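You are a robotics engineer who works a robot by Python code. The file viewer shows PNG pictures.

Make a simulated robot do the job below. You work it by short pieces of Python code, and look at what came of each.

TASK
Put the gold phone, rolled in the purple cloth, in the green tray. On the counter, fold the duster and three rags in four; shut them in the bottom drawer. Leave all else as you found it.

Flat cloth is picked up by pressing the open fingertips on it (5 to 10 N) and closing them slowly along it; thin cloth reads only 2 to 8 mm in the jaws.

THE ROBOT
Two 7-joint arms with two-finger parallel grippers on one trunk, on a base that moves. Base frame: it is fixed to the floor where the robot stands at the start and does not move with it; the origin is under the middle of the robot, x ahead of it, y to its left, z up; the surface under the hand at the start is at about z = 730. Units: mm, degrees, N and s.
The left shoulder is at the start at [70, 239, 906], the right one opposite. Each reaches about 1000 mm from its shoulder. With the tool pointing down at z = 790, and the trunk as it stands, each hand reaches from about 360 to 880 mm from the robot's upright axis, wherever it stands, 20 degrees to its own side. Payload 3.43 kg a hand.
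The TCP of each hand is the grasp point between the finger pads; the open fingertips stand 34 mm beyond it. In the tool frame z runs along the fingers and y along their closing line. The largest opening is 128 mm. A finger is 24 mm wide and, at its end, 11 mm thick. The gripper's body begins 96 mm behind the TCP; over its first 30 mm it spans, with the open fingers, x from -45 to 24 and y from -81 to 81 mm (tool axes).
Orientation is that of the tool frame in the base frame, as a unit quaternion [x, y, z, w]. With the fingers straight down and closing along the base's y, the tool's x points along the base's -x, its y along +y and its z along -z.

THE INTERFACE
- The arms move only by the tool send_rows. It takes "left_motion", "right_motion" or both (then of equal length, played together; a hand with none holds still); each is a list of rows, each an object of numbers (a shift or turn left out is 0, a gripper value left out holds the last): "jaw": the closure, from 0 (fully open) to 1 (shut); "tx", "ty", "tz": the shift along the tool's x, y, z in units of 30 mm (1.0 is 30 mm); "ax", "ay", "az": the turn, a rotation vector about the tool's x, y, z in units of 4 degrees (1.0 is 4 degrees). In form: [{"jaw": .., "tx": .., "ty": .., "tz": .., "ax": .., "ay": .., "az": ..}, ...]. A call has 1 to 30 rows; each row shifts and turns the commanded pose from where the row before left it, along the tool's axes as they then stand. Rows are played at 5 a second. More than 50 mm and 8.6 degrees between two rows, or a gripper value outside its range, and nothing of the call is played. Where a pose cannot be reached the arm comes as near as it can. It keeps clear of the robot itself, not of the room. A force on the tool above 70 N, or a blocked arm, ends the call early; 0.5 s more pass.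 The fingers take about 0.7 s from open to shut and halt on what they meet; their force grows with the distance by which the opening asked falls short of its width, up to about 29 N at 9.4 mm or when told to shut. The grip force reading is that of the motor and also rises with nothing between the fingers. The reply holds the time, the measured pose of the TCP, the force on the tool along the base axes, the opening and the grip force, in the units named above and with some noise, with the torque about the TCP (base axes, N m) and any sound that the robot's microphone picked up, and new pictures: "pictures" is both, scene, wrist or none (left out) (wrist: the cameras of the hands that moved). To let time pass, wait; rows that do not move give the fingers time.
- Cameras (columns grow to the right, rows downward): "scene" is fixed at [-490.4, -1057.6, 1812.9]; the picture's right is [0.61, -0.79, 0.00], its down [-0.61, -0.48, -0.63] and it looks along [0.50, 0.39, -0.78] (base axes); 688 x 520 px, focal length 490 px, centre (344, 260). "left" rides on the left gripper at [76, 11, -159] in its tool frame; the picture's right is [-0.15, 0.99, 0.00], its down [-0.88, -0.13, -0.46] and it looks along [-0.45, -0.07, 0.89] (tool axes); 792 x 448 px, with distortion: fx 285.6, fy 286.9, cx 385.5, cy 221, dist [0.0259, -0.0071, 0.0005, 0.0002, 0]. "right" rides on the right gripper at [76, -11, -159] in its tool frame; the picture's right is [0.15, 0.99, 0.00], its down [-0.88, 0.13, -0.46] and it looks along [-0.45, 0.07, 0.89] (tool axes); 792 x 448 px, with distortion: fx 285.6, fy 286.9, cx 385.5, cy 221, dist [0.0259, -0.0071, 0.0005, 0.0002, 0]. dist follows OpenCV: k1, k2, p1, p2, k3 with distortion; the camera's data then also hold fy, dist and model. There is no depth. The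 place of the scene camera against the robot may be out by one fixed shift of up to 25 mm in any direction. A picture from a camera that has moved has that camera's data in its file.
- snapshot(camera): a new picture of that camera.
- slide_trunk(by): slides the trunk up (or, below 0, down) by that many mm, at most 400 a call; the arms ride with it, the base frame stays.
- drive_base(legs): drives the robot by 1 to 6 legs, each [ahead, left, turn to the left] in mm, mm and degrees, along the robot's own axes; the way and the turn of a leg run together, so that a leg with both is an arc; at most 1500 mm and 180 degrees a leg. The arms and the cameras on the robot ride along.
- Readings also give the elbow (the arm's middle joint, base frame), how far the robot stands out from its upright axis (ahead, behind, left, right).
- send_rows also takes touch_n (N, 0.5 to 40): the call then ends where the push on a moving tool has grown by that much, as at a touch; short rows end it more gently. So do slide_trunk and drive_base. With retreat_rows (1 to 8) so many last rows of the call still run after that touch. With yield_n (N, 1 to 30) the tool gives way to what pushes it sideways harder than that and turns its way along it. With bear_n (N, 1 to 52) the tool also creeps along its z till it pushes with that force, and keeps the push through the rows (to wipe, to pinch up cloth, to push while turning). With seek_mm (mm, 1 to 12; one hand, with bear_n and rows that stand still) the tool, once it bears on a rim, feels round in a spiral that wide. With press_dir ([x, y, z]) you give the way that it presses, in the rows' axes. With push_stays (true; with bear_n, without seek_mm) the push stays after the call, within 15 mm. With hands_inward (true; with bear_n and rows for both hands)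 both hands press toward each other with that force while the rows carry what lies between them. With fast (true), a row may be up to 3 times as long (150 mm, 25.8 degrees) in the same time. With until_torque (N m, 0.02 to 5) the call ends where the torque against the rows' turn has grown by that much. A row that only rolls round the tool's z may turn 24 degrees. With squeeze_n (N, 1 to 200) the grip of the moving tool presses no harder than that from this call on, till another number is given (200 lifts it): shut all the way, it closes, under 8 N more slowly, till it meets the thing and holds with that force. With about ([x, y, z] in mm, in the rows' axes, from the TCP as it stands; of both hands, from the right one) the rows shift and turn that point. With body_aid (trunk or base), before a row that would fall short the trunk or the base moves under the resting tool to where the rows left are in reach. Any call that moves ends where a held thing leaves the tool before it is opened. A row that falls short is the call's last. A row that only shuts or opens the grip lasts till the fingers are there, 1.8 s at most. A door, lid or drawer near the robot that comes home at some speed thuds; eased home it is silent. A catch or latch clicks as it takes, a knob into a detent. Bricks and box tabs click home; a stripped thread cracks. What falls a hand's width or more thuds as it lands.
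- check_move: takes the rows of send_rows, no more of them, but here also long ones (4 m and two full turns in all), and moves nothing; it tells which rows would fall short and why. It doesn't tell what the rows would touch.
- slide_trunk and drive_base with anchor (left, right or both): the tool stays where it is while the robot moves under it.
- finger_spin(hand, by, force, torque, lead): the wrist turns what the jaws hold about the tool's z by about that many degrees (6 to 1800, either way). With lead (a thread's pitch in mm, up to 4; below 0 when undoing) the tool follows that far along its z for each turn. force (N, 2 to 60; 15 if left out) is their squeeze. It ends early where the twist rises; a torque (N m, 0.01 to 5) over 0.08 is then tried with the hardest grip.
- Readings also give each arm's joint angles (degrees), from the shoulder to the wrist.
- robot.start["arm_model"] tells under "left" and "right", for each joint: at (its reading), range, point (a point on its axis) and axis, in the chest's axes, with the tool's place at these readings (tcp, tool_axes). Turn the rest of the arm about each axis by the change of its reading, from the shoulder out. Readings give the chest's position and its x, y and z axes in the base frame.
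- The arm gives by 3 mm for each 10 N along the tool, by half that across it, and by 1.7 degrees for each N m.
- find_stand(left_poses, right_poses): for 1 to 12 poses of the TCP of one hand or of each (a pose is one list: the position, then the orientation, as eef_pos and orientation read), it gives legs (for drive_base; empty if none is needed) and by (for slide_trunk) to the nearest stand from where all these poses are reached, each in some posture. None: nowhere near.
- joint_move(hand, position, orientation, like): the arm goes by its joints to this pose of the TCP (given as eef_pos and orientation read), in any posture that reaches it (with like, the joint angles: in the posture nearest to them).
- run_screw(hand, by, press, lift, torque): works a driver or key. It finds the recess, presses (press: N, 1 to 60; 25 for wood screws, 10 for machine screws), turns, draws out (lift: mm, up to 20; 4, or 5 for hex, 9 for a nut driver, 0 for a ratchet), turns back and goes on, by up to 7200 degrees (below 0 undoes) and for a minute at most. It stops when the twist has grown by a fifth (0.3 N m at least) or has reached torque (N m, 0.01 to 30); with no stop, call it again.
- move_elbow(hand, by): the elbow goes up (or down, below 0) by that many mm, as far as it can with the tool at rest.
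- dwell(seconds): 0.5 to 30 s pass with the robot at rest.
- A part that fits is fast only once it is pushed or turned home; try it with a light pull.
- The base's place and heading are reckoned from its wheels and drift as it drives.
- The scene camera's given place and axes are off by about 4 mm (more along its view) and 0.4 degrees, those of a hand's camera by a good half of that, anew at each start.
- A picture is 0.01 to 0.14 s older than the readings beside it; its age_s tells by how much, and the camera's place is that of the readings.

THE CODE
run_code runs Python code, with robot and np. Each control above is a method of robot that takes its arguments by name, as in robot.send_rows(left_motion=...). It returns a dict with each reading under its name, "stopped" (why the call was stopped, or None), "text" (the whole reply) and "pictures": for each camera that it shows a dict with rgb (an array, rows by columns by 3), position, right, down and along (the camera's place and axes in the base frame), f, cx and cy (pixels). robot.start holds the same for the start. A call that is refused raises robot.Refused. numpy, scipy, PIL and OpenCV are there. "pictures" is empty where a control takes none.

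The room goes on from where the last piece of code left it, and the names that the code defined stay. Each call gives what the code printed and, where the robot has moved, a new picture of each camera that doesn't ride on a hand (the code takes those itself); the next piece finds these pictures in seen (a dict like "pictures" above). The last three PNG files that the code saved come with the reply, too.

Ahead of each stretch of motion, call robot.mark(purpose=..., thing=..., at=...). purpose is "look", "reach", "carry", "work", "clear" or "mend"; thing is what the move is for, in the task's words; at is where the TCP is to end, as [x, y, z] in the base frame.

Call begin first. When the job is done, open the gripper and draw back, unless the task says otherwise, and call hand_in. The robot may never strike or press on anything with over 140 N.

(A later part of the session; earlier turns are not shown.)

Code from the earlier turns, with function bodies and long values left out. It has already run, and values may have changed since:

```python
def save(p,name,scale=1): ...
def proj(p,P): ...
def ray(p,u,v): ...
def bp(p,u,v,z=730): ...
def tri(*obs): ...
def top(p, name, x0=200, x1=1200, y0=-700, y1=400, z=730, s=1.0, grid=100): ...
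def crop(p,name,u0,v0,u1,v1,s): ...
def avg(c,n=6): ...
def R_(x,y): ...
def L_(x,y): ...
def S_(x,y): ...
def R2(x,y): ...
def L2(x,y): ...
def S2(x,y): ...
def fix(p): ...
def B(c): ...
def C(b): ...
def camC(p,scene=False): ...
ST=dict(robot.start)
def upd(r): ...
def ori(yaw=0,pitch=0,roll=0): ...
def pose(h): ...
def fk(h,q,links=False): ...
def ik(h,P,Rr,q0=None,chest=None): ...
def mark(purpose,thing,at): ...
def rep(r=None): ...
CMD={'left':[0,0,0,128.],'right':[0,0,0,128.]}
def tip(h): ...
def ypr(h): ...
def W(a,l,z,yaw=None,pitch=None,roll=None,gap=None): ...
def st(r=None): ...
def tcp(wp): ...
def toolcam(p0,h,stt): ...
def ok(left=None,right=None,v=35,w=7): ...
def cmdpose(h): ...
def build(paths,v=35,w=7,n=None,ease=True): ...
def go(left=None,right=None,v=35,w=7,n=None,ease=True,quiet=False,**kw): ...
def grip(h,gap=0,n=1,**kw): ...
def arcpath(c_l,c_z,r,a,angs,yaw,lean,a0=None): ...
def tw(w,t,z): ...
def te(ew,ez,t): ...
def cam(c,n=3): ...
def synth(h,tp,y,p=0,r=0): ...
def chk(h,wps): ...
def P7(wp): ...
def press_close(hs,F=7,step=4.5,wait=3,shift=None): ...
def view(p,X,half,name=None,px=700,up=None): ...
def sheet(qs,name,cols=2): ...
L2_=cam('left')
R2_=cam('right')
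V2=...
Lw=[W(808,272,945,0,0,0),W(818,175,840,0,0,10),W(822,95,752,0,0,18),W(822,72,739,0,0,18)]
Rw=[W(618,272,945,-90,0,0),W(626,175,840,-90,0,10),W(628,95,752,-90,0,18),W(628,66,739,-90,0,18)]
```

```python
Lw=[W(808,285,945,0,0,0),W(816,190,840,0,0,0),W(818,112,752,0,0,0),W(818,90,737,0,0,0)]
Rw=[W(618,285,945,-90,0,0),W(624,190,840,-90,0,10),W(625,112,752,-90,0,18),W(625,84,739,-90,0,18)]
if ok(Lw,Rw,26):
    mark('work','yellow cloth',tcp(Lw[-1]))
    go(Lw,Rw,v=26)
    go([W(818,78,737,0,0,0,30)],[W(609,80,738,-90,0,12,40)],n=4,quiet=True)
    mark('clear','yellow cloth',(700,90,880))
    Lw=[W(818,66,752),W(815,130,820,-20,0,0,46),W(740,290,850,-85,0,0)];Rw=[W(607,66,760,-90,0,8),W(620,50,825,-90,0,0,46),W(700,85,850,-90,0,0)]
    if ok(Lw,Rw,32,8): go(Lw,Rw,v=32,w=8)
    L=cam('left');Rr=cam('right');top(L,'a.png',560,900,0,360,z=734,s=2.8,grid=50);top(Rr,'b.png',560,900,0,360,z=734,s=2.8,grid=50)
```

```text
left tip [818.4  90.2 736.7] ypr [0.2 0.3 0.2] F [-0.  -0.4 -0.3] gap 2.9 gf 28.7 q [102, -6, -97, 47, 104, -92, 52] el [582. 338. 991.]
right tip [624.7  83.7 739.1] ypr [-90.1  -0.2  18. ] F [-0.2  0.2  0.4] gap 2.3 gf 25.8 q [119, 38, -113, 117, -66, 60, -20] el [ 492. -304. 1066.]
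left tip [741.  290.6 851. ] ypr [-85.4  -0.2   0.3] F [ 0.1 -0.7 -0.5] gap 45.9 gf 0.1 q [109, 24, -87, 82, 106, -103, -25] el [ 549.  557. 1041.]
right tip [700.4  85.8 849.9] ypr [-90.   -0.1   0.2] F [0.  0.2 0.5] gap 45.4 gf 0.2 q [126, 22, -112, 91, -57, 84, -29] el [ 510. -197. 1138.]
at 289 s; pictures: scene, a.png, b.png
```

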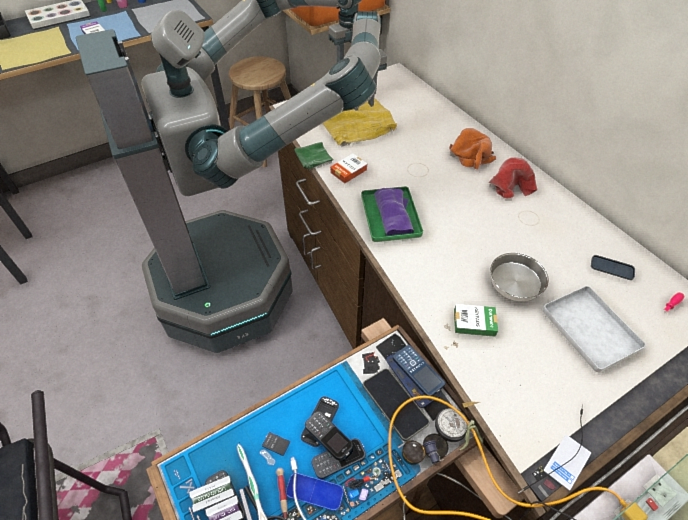

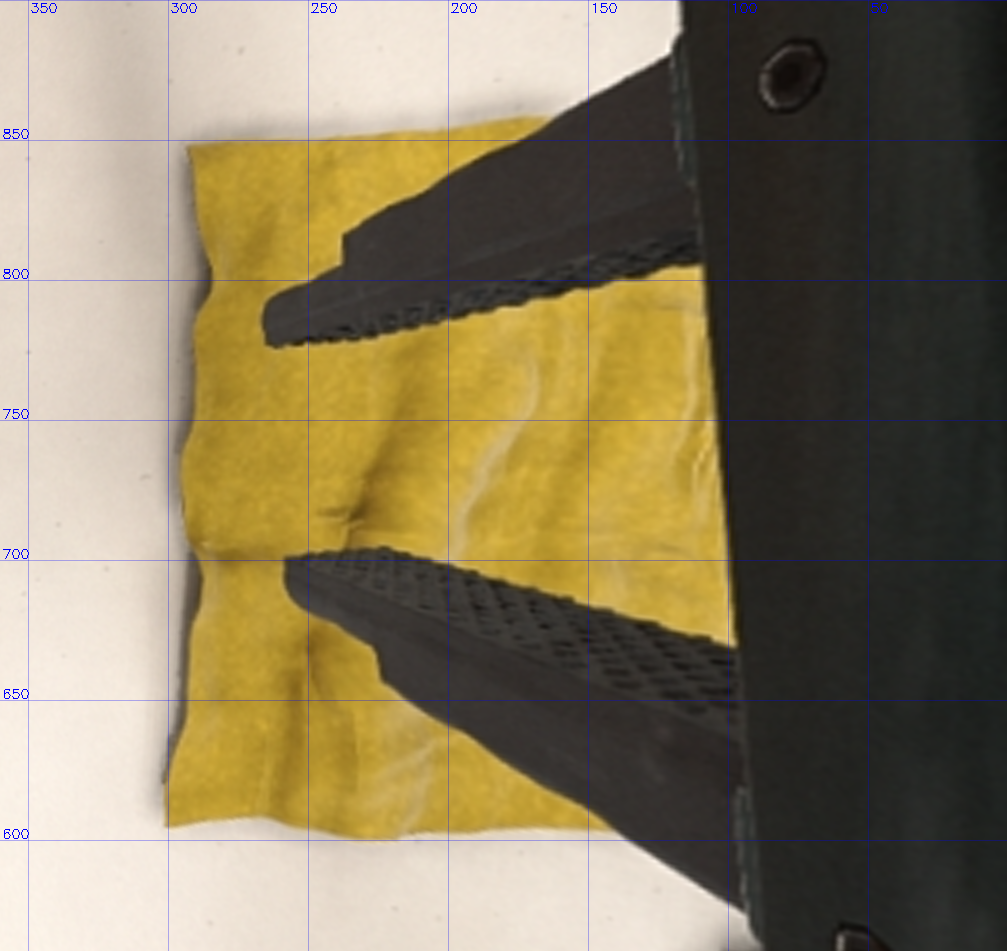

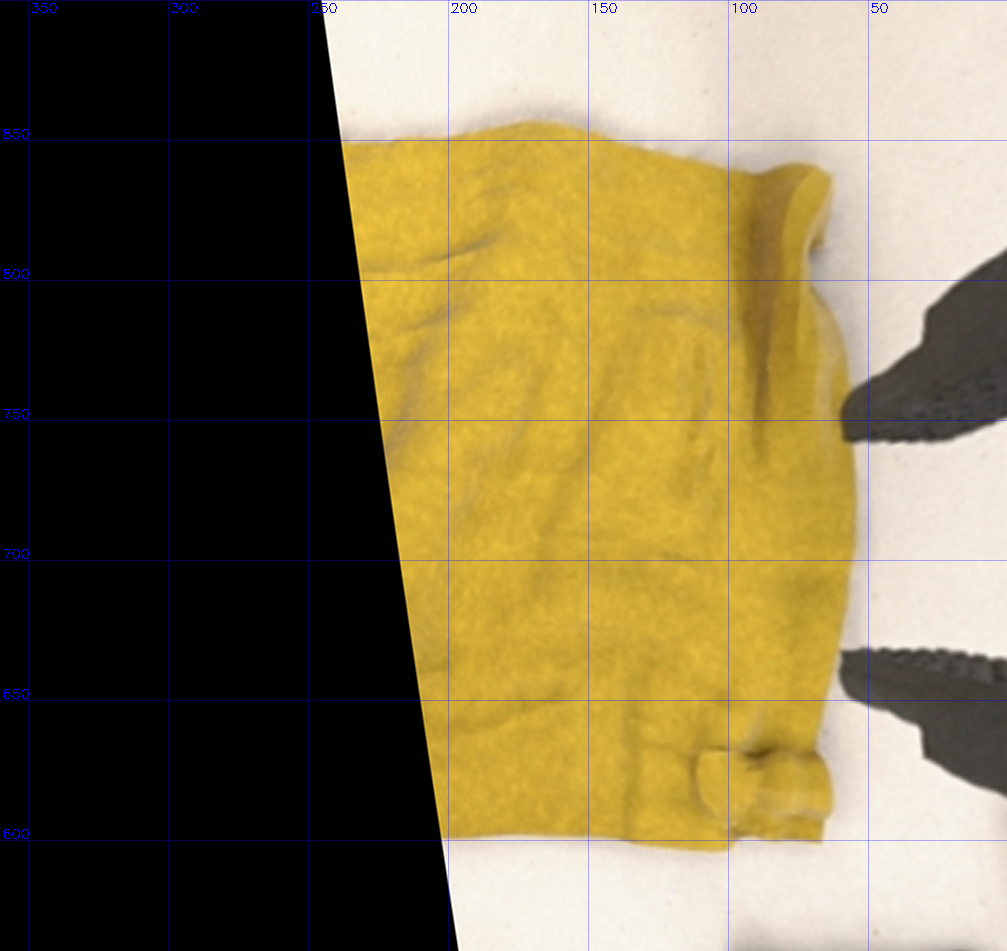

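```python
S=cam('scene',8)
V=[view(S,[720,120,740],150),view(Rr,[810,75,742],60),view(Rr,[620,85,738],60),view(L,[730,280,735],140)];sheet(V,'a.png')
```

```text
at 289 s; pictures: a.png
```

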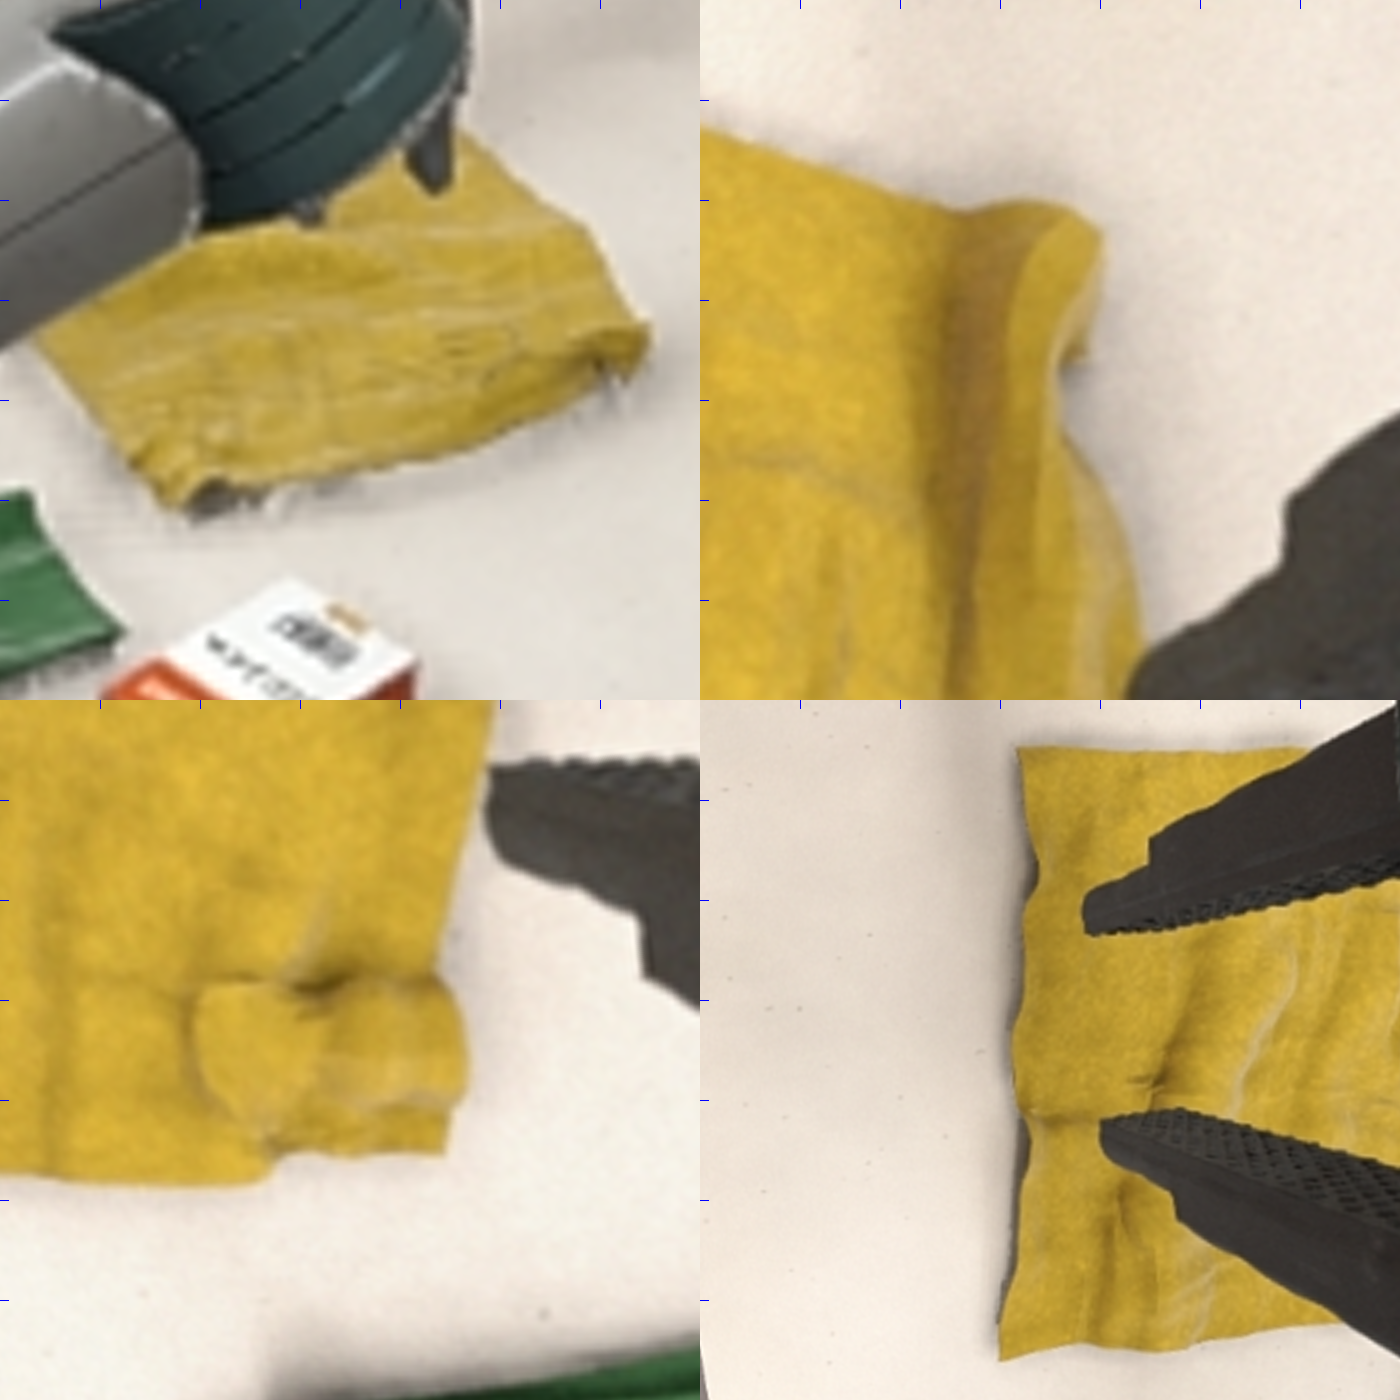

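```python
mark('reach','yellow cloth',(719,72,768))
go([W(727,281,780,-91,gap=50),W(725.5,279,735,-91.8)],[W(717,73,780,-91,gap=50),W(719,72,735,-91.8)],v=30,quiet=True)
press_close(['left','right'],shift={'left':(0,1),'right':(0,1)})
if min(ST['left_finger_gap'],ST['right_finger_gap'])>1:
    mark('work','yellow cloth',(800,75,875))
    go([W(735,280,785),W(803,281,845,-90)],[W(730,74,785),W(803,75,845,-90)],v=22)
Rr=cam('right',1);L=cam('left',1);S=cam('scene');V=[view(S,[803,178,800],160),view(Rr,[803,130,800],130,up=[1,0,0]),view(L,[803,270,800],110,up=[1,0,0])];sheet(V,'a.png')
```

```text
took 18.8
left tip [725.  279.4 731.9] ypr [-91.5  -0.2   0.4] F [0.5 0.  6.8] gap 9.2 gf 28.9 q [100, 26, -90, 93, 99, -94, -25] el [560. 573. 976.]
right tip [718.7  73.  731.2] ypr [-92.   -0.1  -0.1] F [-0.8  0.1  7. ] gap 4.7 gf 3.1 q [118, 23, -117, 95, -65, 74, -25] el [ 539. -205. 1083.]
left tip [803.3 281.6 843.4] ypr [-90.3  -0.1   0.3] F [-0.   0.1 -0.7] gap 7.4 gf 25.4 q [107, 17, -88, 66, 102, -104, -40] el [ 566.  511. 1032.]
right tip [803.2  74.6 844.7] ypr [-89.8  -0.   -0. ] F [-0.1  0.2  0.8] gap 2.7 gf 29.2 q [120, 15, -112, 67, -59, 90, -44] el [ 544. -149. 1103.]
at 313 s; pictures: scene, a.png
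```

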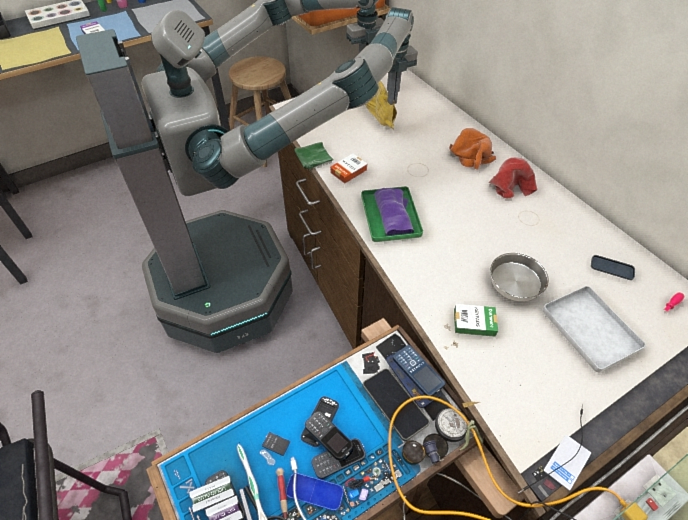

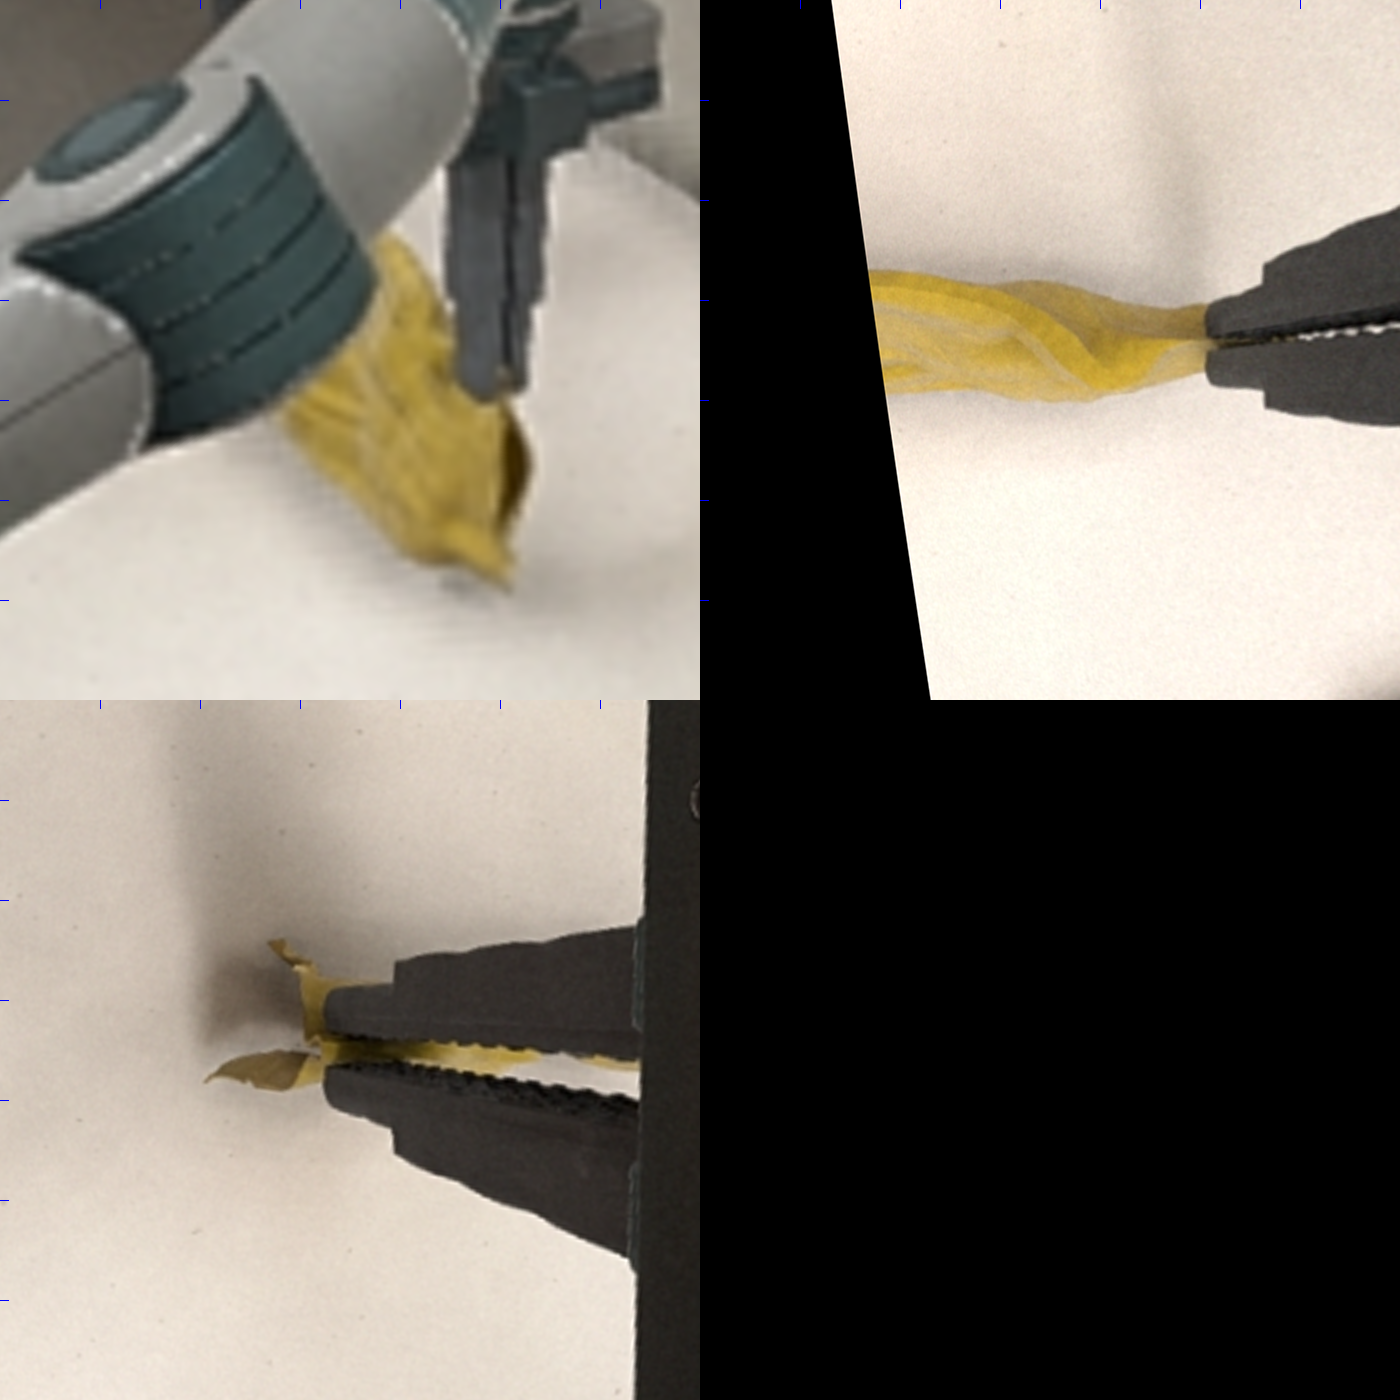

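```python
def lay2(lL,lR,a0,a1,z0,thing,after):
    k=[(.15,.78,10),(.58,.36,30),(1,0,48)]
    Lw=[W(a0+(a1-a0)*f,lL,744+(z0-744)*h,-90,p) for f,h,p in k];Rw=[W(a0+(a1-a0)*f,lR,744+(z0-744)*h,-90,p) for f,h,p in k]
    if not ok(Lw,Rw,18,6): return False
    mark('work',thing,(a1-25,lR,767))
    go(Lw,Rw,v=18,w=6)
    for h in('left','right'): CMD[h][3]=ST[h+'_finger_gap']
    grip(['left','right'],17)
    Lw=[W(a1-20,lL,754,-90,48),W(a1-46,lL,770,-90,42)]+after[0];Rw=[W(a1-20,lR,754,-90,48),W(a1-46,lR,770,-90,42)]+after[1]
    if not ok(Lw,Rw,22,7): return False
    mark('clear',thing,tcp(Rw[-1]))
    go(Lw,Rw,v=22,w=7);return True
lay2(284,71,803,692,844,'yellow cloth',([W(660,340,840,-90,10)],[W(690,130,850,-60,8,0,50)]))
Rr=cam('right');L=cam('left');top(Rr,'a.png',620,870,20,340,z=736,s=3.2,grid=50);top(L,'b.png',620,870,20,340,z=736,s=3.2,grid=50);S=cam('scene');crop(S,'c.png',300,70,420,170,8)
```

```text
left tip [692.1 282.8 743.9] ypr [-89.5  47.6   0.5] F [1.  0.2 0.5] gap 7.2 gf 24.8 q [101, 32, -98, 138, 49, -95, 16] el [542. 612. 975.]
right tip [692.4  71.5 742.8] ypr [-90.1  47.8   0. ] F [-2.2 -1.7  1.9] gap 2.7 gf 29.0 q [125, 22, -126, 138, -130, 74, 36] el [ 517. -203. 1122.]
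left gap 16.6 gf 0.1 None
right gap 16.1 gf 0.1 None
left tip [660.5 339.9 840.4] ypr [-90.2   9.9   0.6] F [-0.3 -0.1  0. ] gap 17.2 gf 0.0 q [111, 37, -85, 111, 102, -98, -16] el [ 502.  649. 1037.]
right tip [688.3 130.2 850.4] ypr [-60.    7.8   0. ] F [-0.6  0.1  0.8] gap 49.7 gf 0.2 q [128, 19, -110, 98, -63, 78, -49] el [ 506. -176. 1153.]
at 321 s; pictures: scene, a.png, b.png, c.png
```

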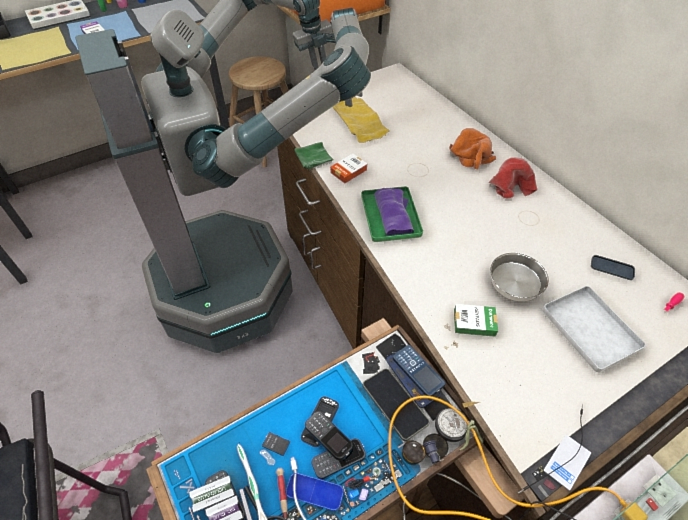

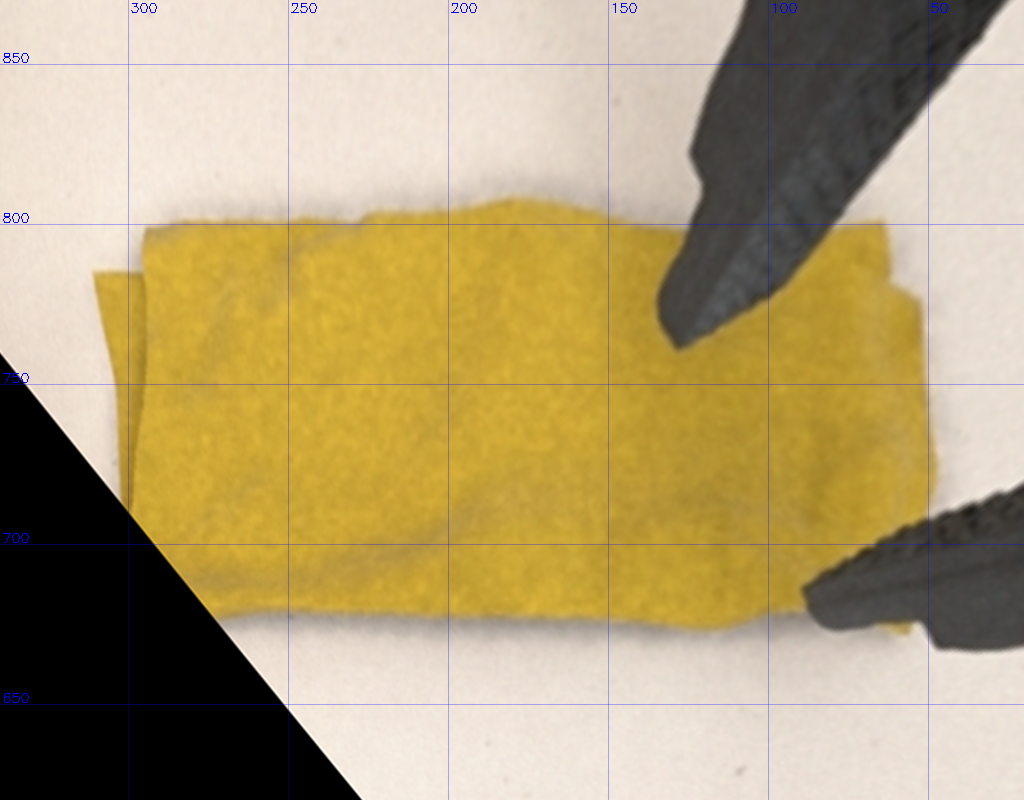

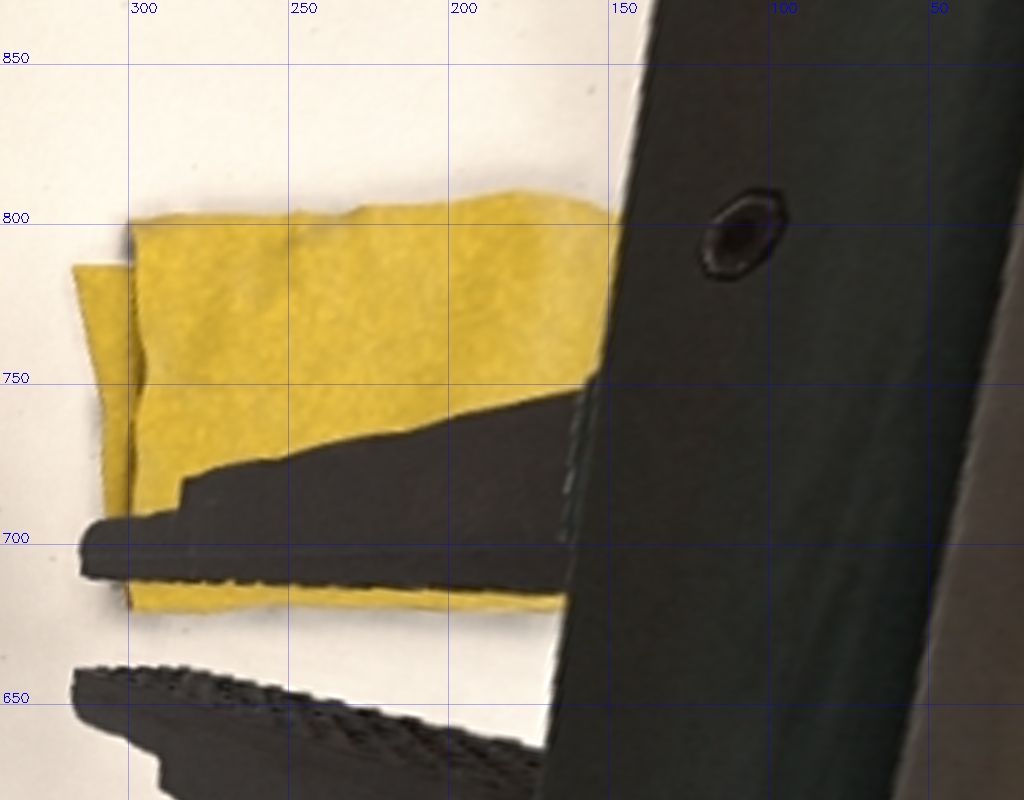

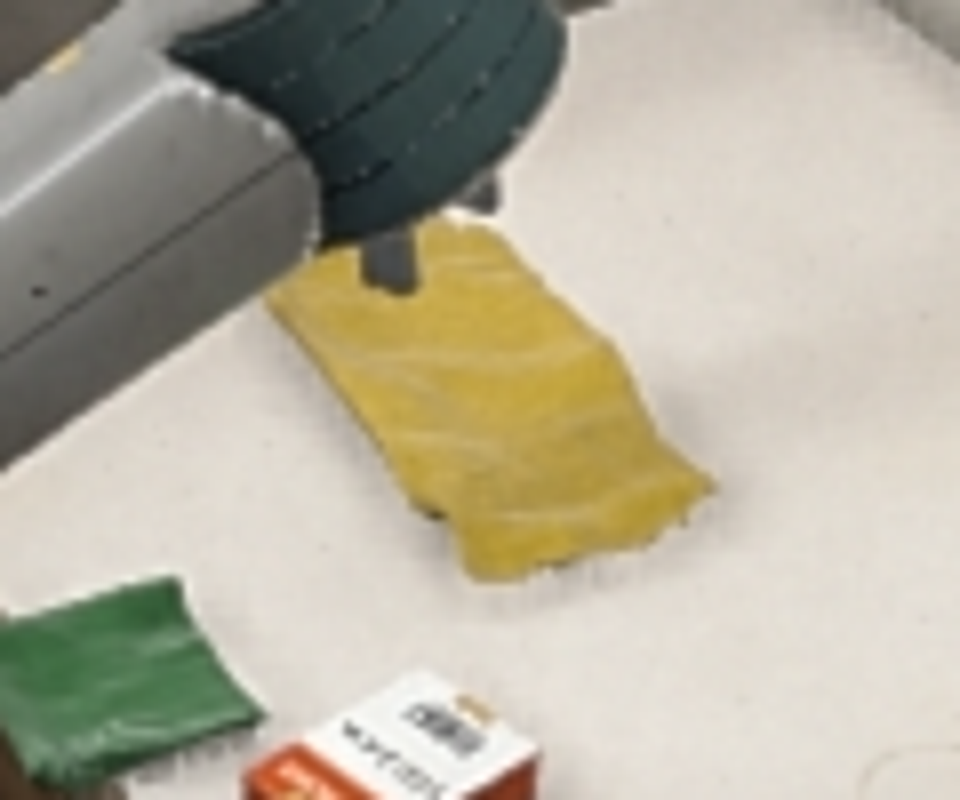

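```python
def chk2(**paths):
    rows={}
    for h,wps in paths.items():
        p,R=pose(h);rr=[]
        for wp in wps:
            Rn=ori(*wp[3:6]);pn=np.array(wp[:3],float)-34*Rn.apply([0,0,1])
            d=R.inv().apply(pn-p);rv=np.degrees((R.inv()*Rn).as_rotvec())
            rr.append({k:float(x) for k,x in zip(('tx','ty','tz','ax','ay','az'),np.r_[d/30,rv/4])});p,R=pn,Rn
        rows[h+'_motion']=rr
    return robot.check_move(**rows)['text']
for l,lean in[(330,40),(190,40)]:
    print('R',l,chk2(right=[W(740,177,733,0,0,0),W(690,200,850,-40,0,0),W(590,l,830,-90,lean-8,0),W(468,l,746,-90,lean,0),W(440,l,778,-90,22,0)],left=[W(590,470,860,-90,0,0)]+[W(560,580,860,-90,0,0)]*4))
for l,lean in[(330,30),(190,30),(190,36)]:
    print('L',l,lean,chk2(left=[W(740,177,733,0,0,0),W(690,200,850,-40,0,0),W(590,l,830,-90,lean-8,0),W(468,l,746,-90,lean,0),W(440,l,778,-90,18,0)],right=[W(760,-100,880,-50,10,0)]*5))
```

```text
R 330 every row is in reach
R 190 right hand would fall short: row 4, 5 (row 4: joint 4 at its end (1 is at the shoulder); short by 38.0 mm and 2.0 degrees; another posture of the arm reaches the last pose; with body_aid the robot looks for a place from which the rows are in reach)
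L 330 30 left hand would fall short: row 4, 5 (row 4: joint 4 at its end (1 is at the shoulder); short by 99.0 mm and 5.0 degrees; the last pose is in reach with the trunk moved by -150.0 mm; with body_aid the robot looks for a place from which the rows are in reach)
L 190 30 left hand would fall short: row 4, 5 (row 4: joint 4 at its end (1 is at the shoulder); short by 30.0 mm and 2.0 degrees; another posture of the arm reaches the last pose; with body_aid the robot looks for a place from which the rows are in reach)
L 190 36 left hand would fall short: row 4, 5 (row 4: joint 4 at its end (1 is at the shoulder); short by 53.0 mm and 3.0 degrees; another posture of the arm reaches the last pose; with body_aid the robot looks for a place from which the rows are in reach)
at 321 s; pictures: scene
```

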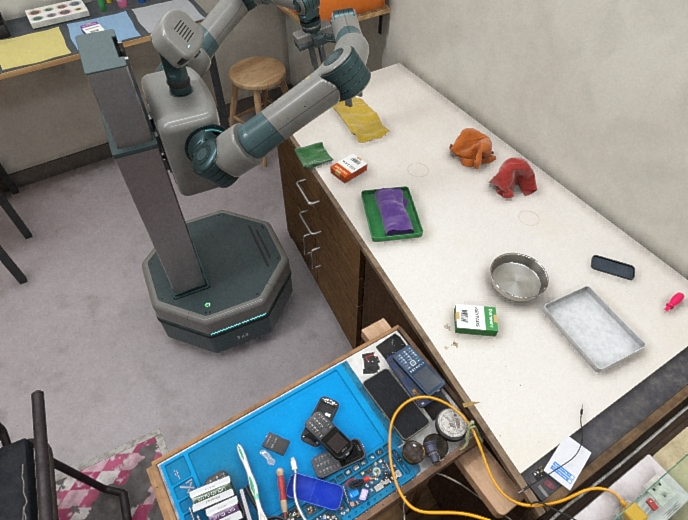

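```python
Lw=[W(590,450,860,-90,3),W(540,540,860,-90,0),W(530,560,860,-90,0)]
Rw=[W(725,165,820,-20,3,0,52),W(740,177,770,0,0),W(740,177,738,0,0)]
if ok(Lw,Rw,35,8):
    mark('reach','yellow cloth',tcp(Rw[-1]))
    go(Lw,Rw,v=32,w=8,quiet=True)
    press_close('right',F=8,shift={'right':(1,0)})
    if ST['right_finger_gap']>1:
        mark('work','yellow cloth',(700,215,885))
        go(None,[W(738,180,790,0),W(700,215,852,-30)],v=22)
    Rr=cam('right',1);S=cam('scene');V=[view(S,[700,215,800],140),view(Rr,[700,215,800],110,up=[1,0,0])];sheet(V,'a.png')
```

```text
took 5.6
left tip [530.6 560.2 860.1] ypr [-90.1  -0.1   0.5] F [-0.   0.1  0. ] gap 17.2 gf 0.1 q [119, 68, -86, 119, 116, -111, -34] el [ 332.  798. 1000.]
right tip [742.  176.3 731.8] ypr [0.2 0.4 0.2] F [1.1 1.1 7.1] gap 9.1 gf 29.1 q [109, 12, -105, 82, -70, 82, -113] el [ 577. -122. 1039.]
left tip [530.9 560.1 860. ] ypr [-90.1  -0.2   0.5] F [-0.3 -0.3 -0.1] gap 17.2 gf 0.1 q [119, 68, -86, 120, 116, -111, -34] el [ 332.  798. 1000.]
right tip [700.6 214.8 851.6] ypr [-30.2  -0.1   0. ] F [0.  0.1 0.1] gap 2.3 gf 12.0 q [121, 8, -103, 79, -59, 88, -82] el [ 544.  -89. 1118.]
at 332 s; pictures: scene, a.png
```

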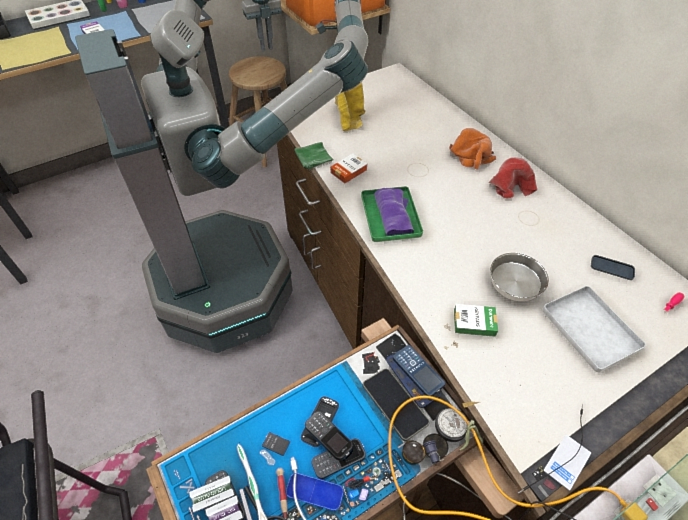

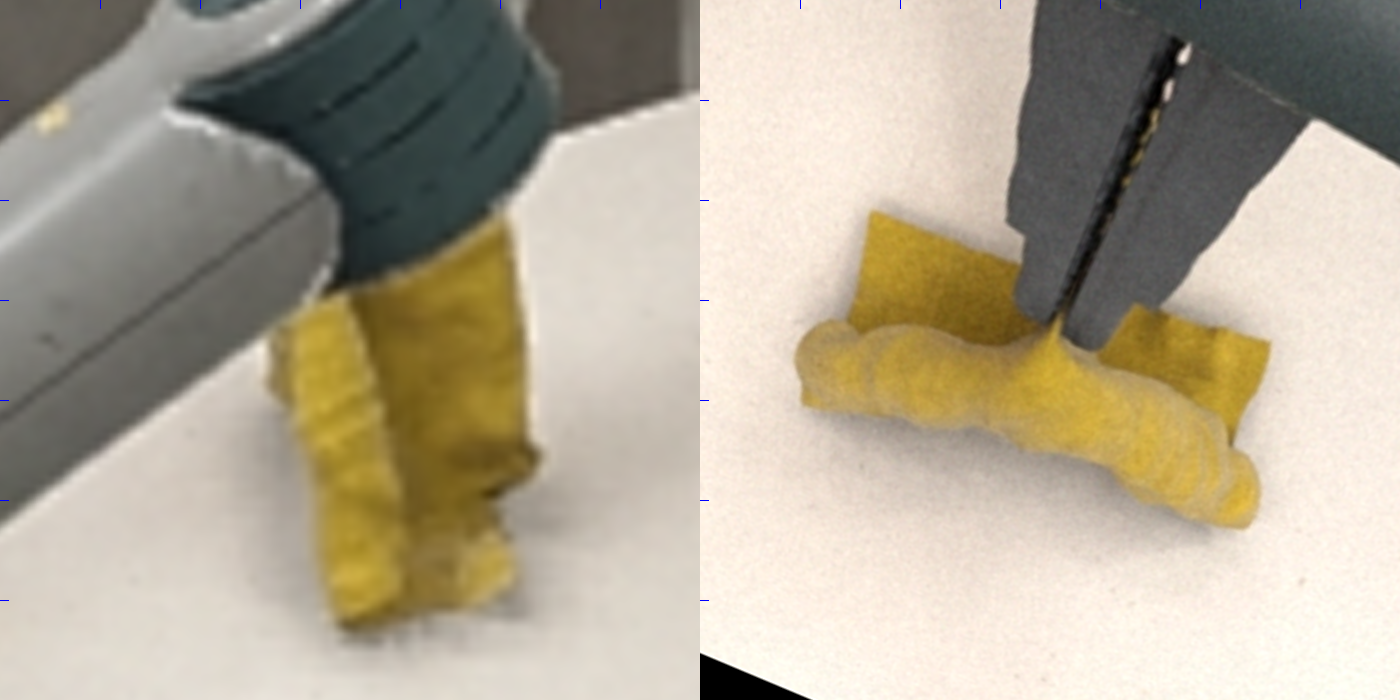

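```python
print('bottom R corner',tri((V[1],570,342),(V[0],505,592)))
print('fold R end',tri((V[1],545,525),(V[0],340,627)))
print('fold L end',bp(V[1],103,405,732),'bottom L corner',bp(V[1],172,212,732))
```

```text
bottom R corner (array([721.9, 116.9, 738.1]), [3.0139828615883553, 3.1248663155574103])
fold R end (array([652.3, 129.4, 733.6]), [6.0506331005655225, 5.99315421792941])
fold L end [693.7 301.  732. ] bottom L corner [774.5 279.8 732. ]
at 332 s; pictures: none, as the robot has not moved
```

```python
mark('mend','yellow cloth',(705,207,800))
go(None,[W(705,209,815,-16),W(703,207,768,-13)],v=16)
Rr=cam('right',2);S=cam('scene');V=[view(S,[705,207,760],150),view(Rr,[705,207,750],150,up=[1,0,0])];sheet(V,'a.png')
```

```text
left tip [530.7 560.2 860. ] ypr [-90.1  -0.1   0.5] F [-0.3 -0.5  0. ] gap 17.2 gf 0.0 q [119, 68, -86, 120, 116, -111, -34] el [ 331.  797. 1000.]
right tip [703.5 207.3 768.2] ypr [-13.   -0.1  -0.2] F [-0.1  0.2  1. ] gap 2.3 gf 11.4 q [114, 10, -104, 85, -66, 83, -95] el [ 567. -103. 1071.]
at 334 s; pictures: scene, a.png
```

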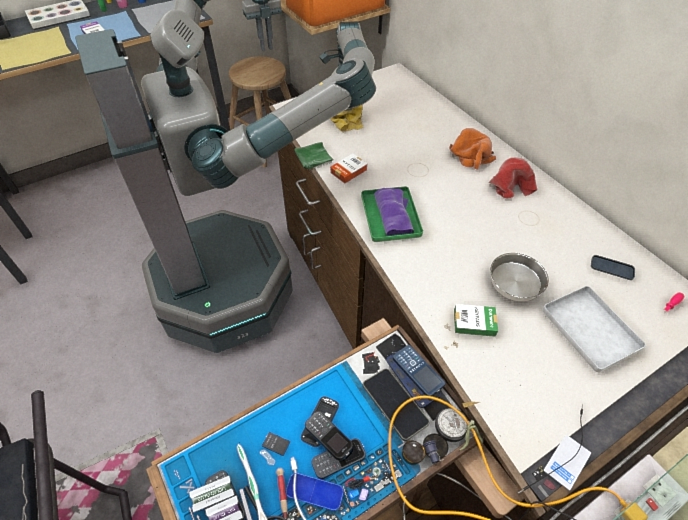

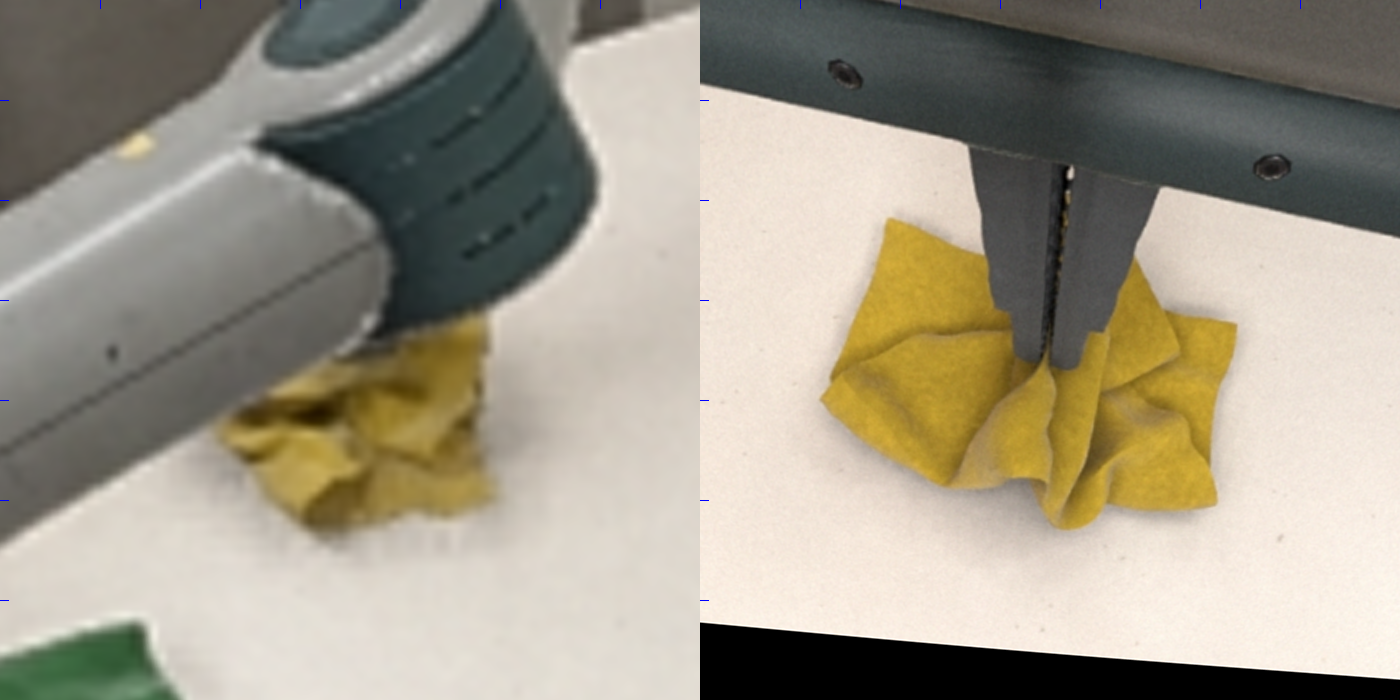

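```python
CMD['right'][3]=3;grip('right',30,n=2)
Lw=[W(560,500,860,-70,0,0,46),W(640,380,850,-35,0),W(690,315,830,-13,0)]
Rw=[W(700,205,815,-13,0,0,46),W(670,150,835,-13,0),W(655,120,830,-13,0)]
if ok(Lw,Rw,35,8):
    mark('mend','yellow cloth',tcp(Rw[-1]))
    go(Lw,Rw,v=32,w=8)
    L=cam('left');Rr=cam('right');top(L,'a.png',600,830,80,340,z=734,s=4,grid=50);top(Rr,'b.png',600,830,80,340,z=734,s=4,grid=50)
```

```text
right gap 30.4 gf 0.1 None
left tip [690.5 314.1 829.7] ypr [-12.8  -0.2   0.1] F [-0.2  0.  -0.6] gap 45.1 gf 0.0 q [116, 30, -98, 96, 113, -93, 52] el [ 514.  604. 1072.]
right tip [654.8 119.9 830.5] ypr [-13.    0.4  -0.2] F [0.  0.4 0.8] gap 45.4 gf 0.0 q [121, 22, -102, 100, -62, 86, -93] el [ 527. -195. 1112.]
at 338 s; pictures: scene, a.png, b.png
```

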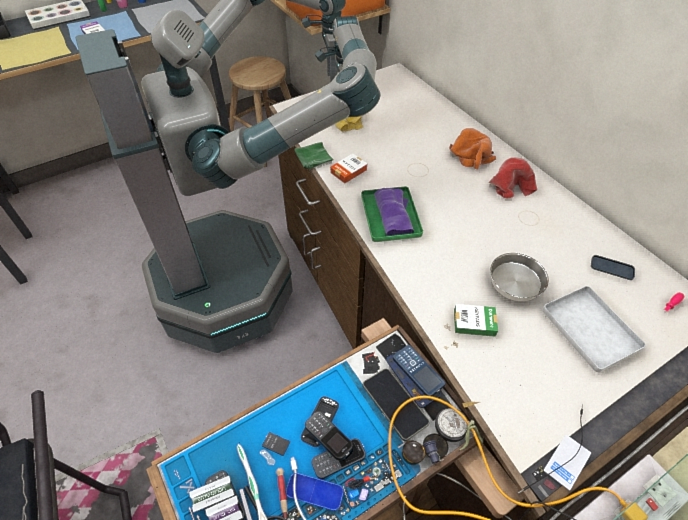

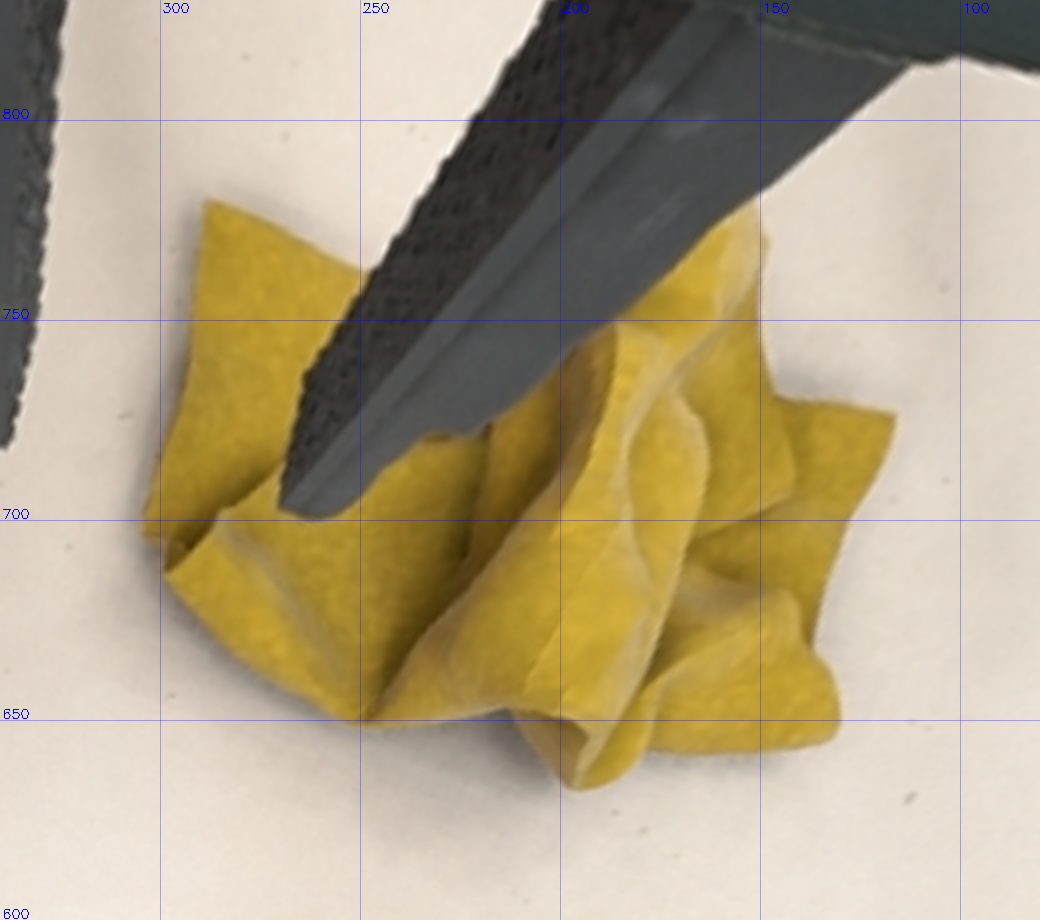

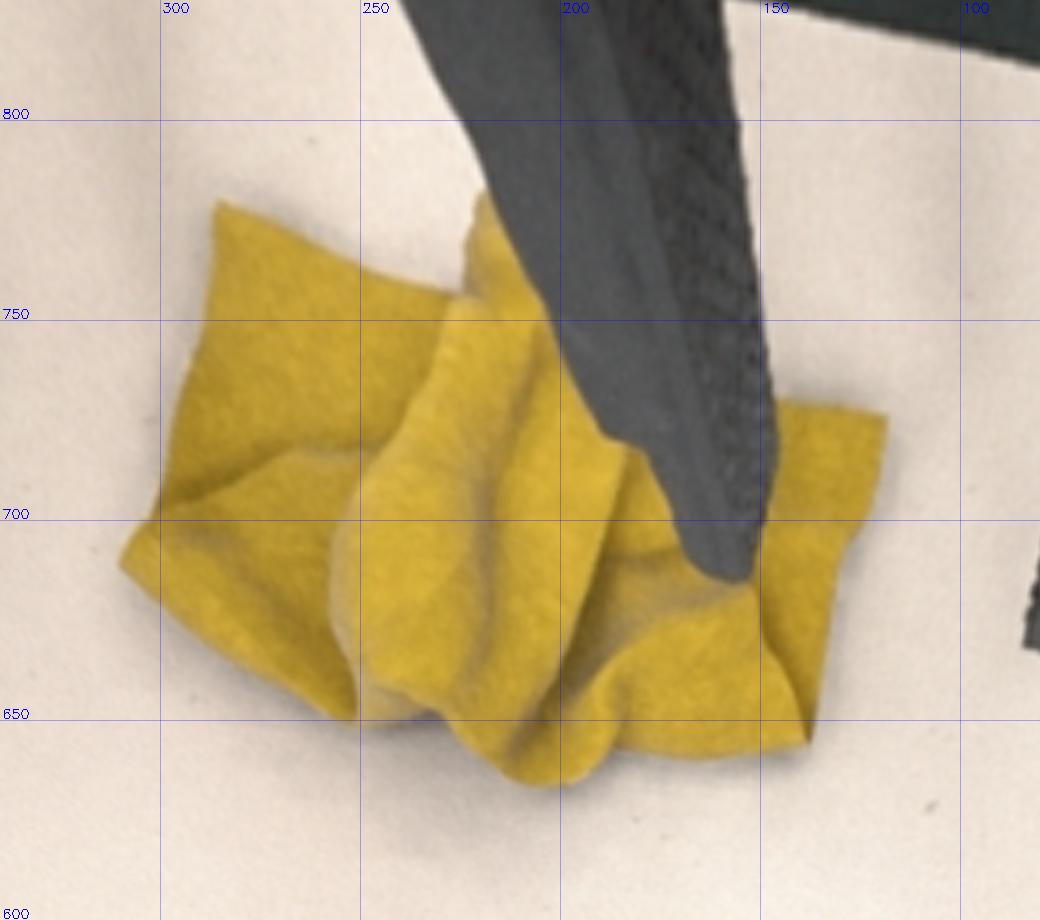

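```python
Lw=[W(735,300,815,-75,0,0,42),W(750,282,770,-101,0,0),W(750,281,735,-101,0,0)]
Rw=[W(690,110,815,-70,0,0,35),W(709,129,770,-107,0,0),W(709,129.6,735,-107,0,0)]
if ok(Lw,Rw,30,8):
    mark('mend','yellow cloth',tcp(Rw[-1]))
    go(Lw,Rw,v=26,w=8,quiet=True)
    press_close(['left','right'],shift={'left':(0,1),'right':(0,1)})
    L=cam('left',1);Rr=cam('right',1);V=[view(L,[745,270,735],90,up=[1,0,0]),view(Rr,[705,160,735],90,up=[1,0,0])];sheet(V,'a.png')
```

```text
took 8.6
left tip [750.3 282.4 731.6] ypr [-101.     0.3   -0. ] F [0.4 0.2 7.3] gap 2.6 gf 15.0 q [101, 25, -92, 88, 100, -93, -39] el [562. 565. 982.]
right tip [708.6 130.2 731. ] ypr [-106.8   -0.3    0.3] F [-1.   0.6  6.7] gap 7.5 gf 3.3 q [121, 15, -122, 93, -58, 68, -9] el [ 541. -147. 1110.]
at 352 s; pictures: scene, a.png
```

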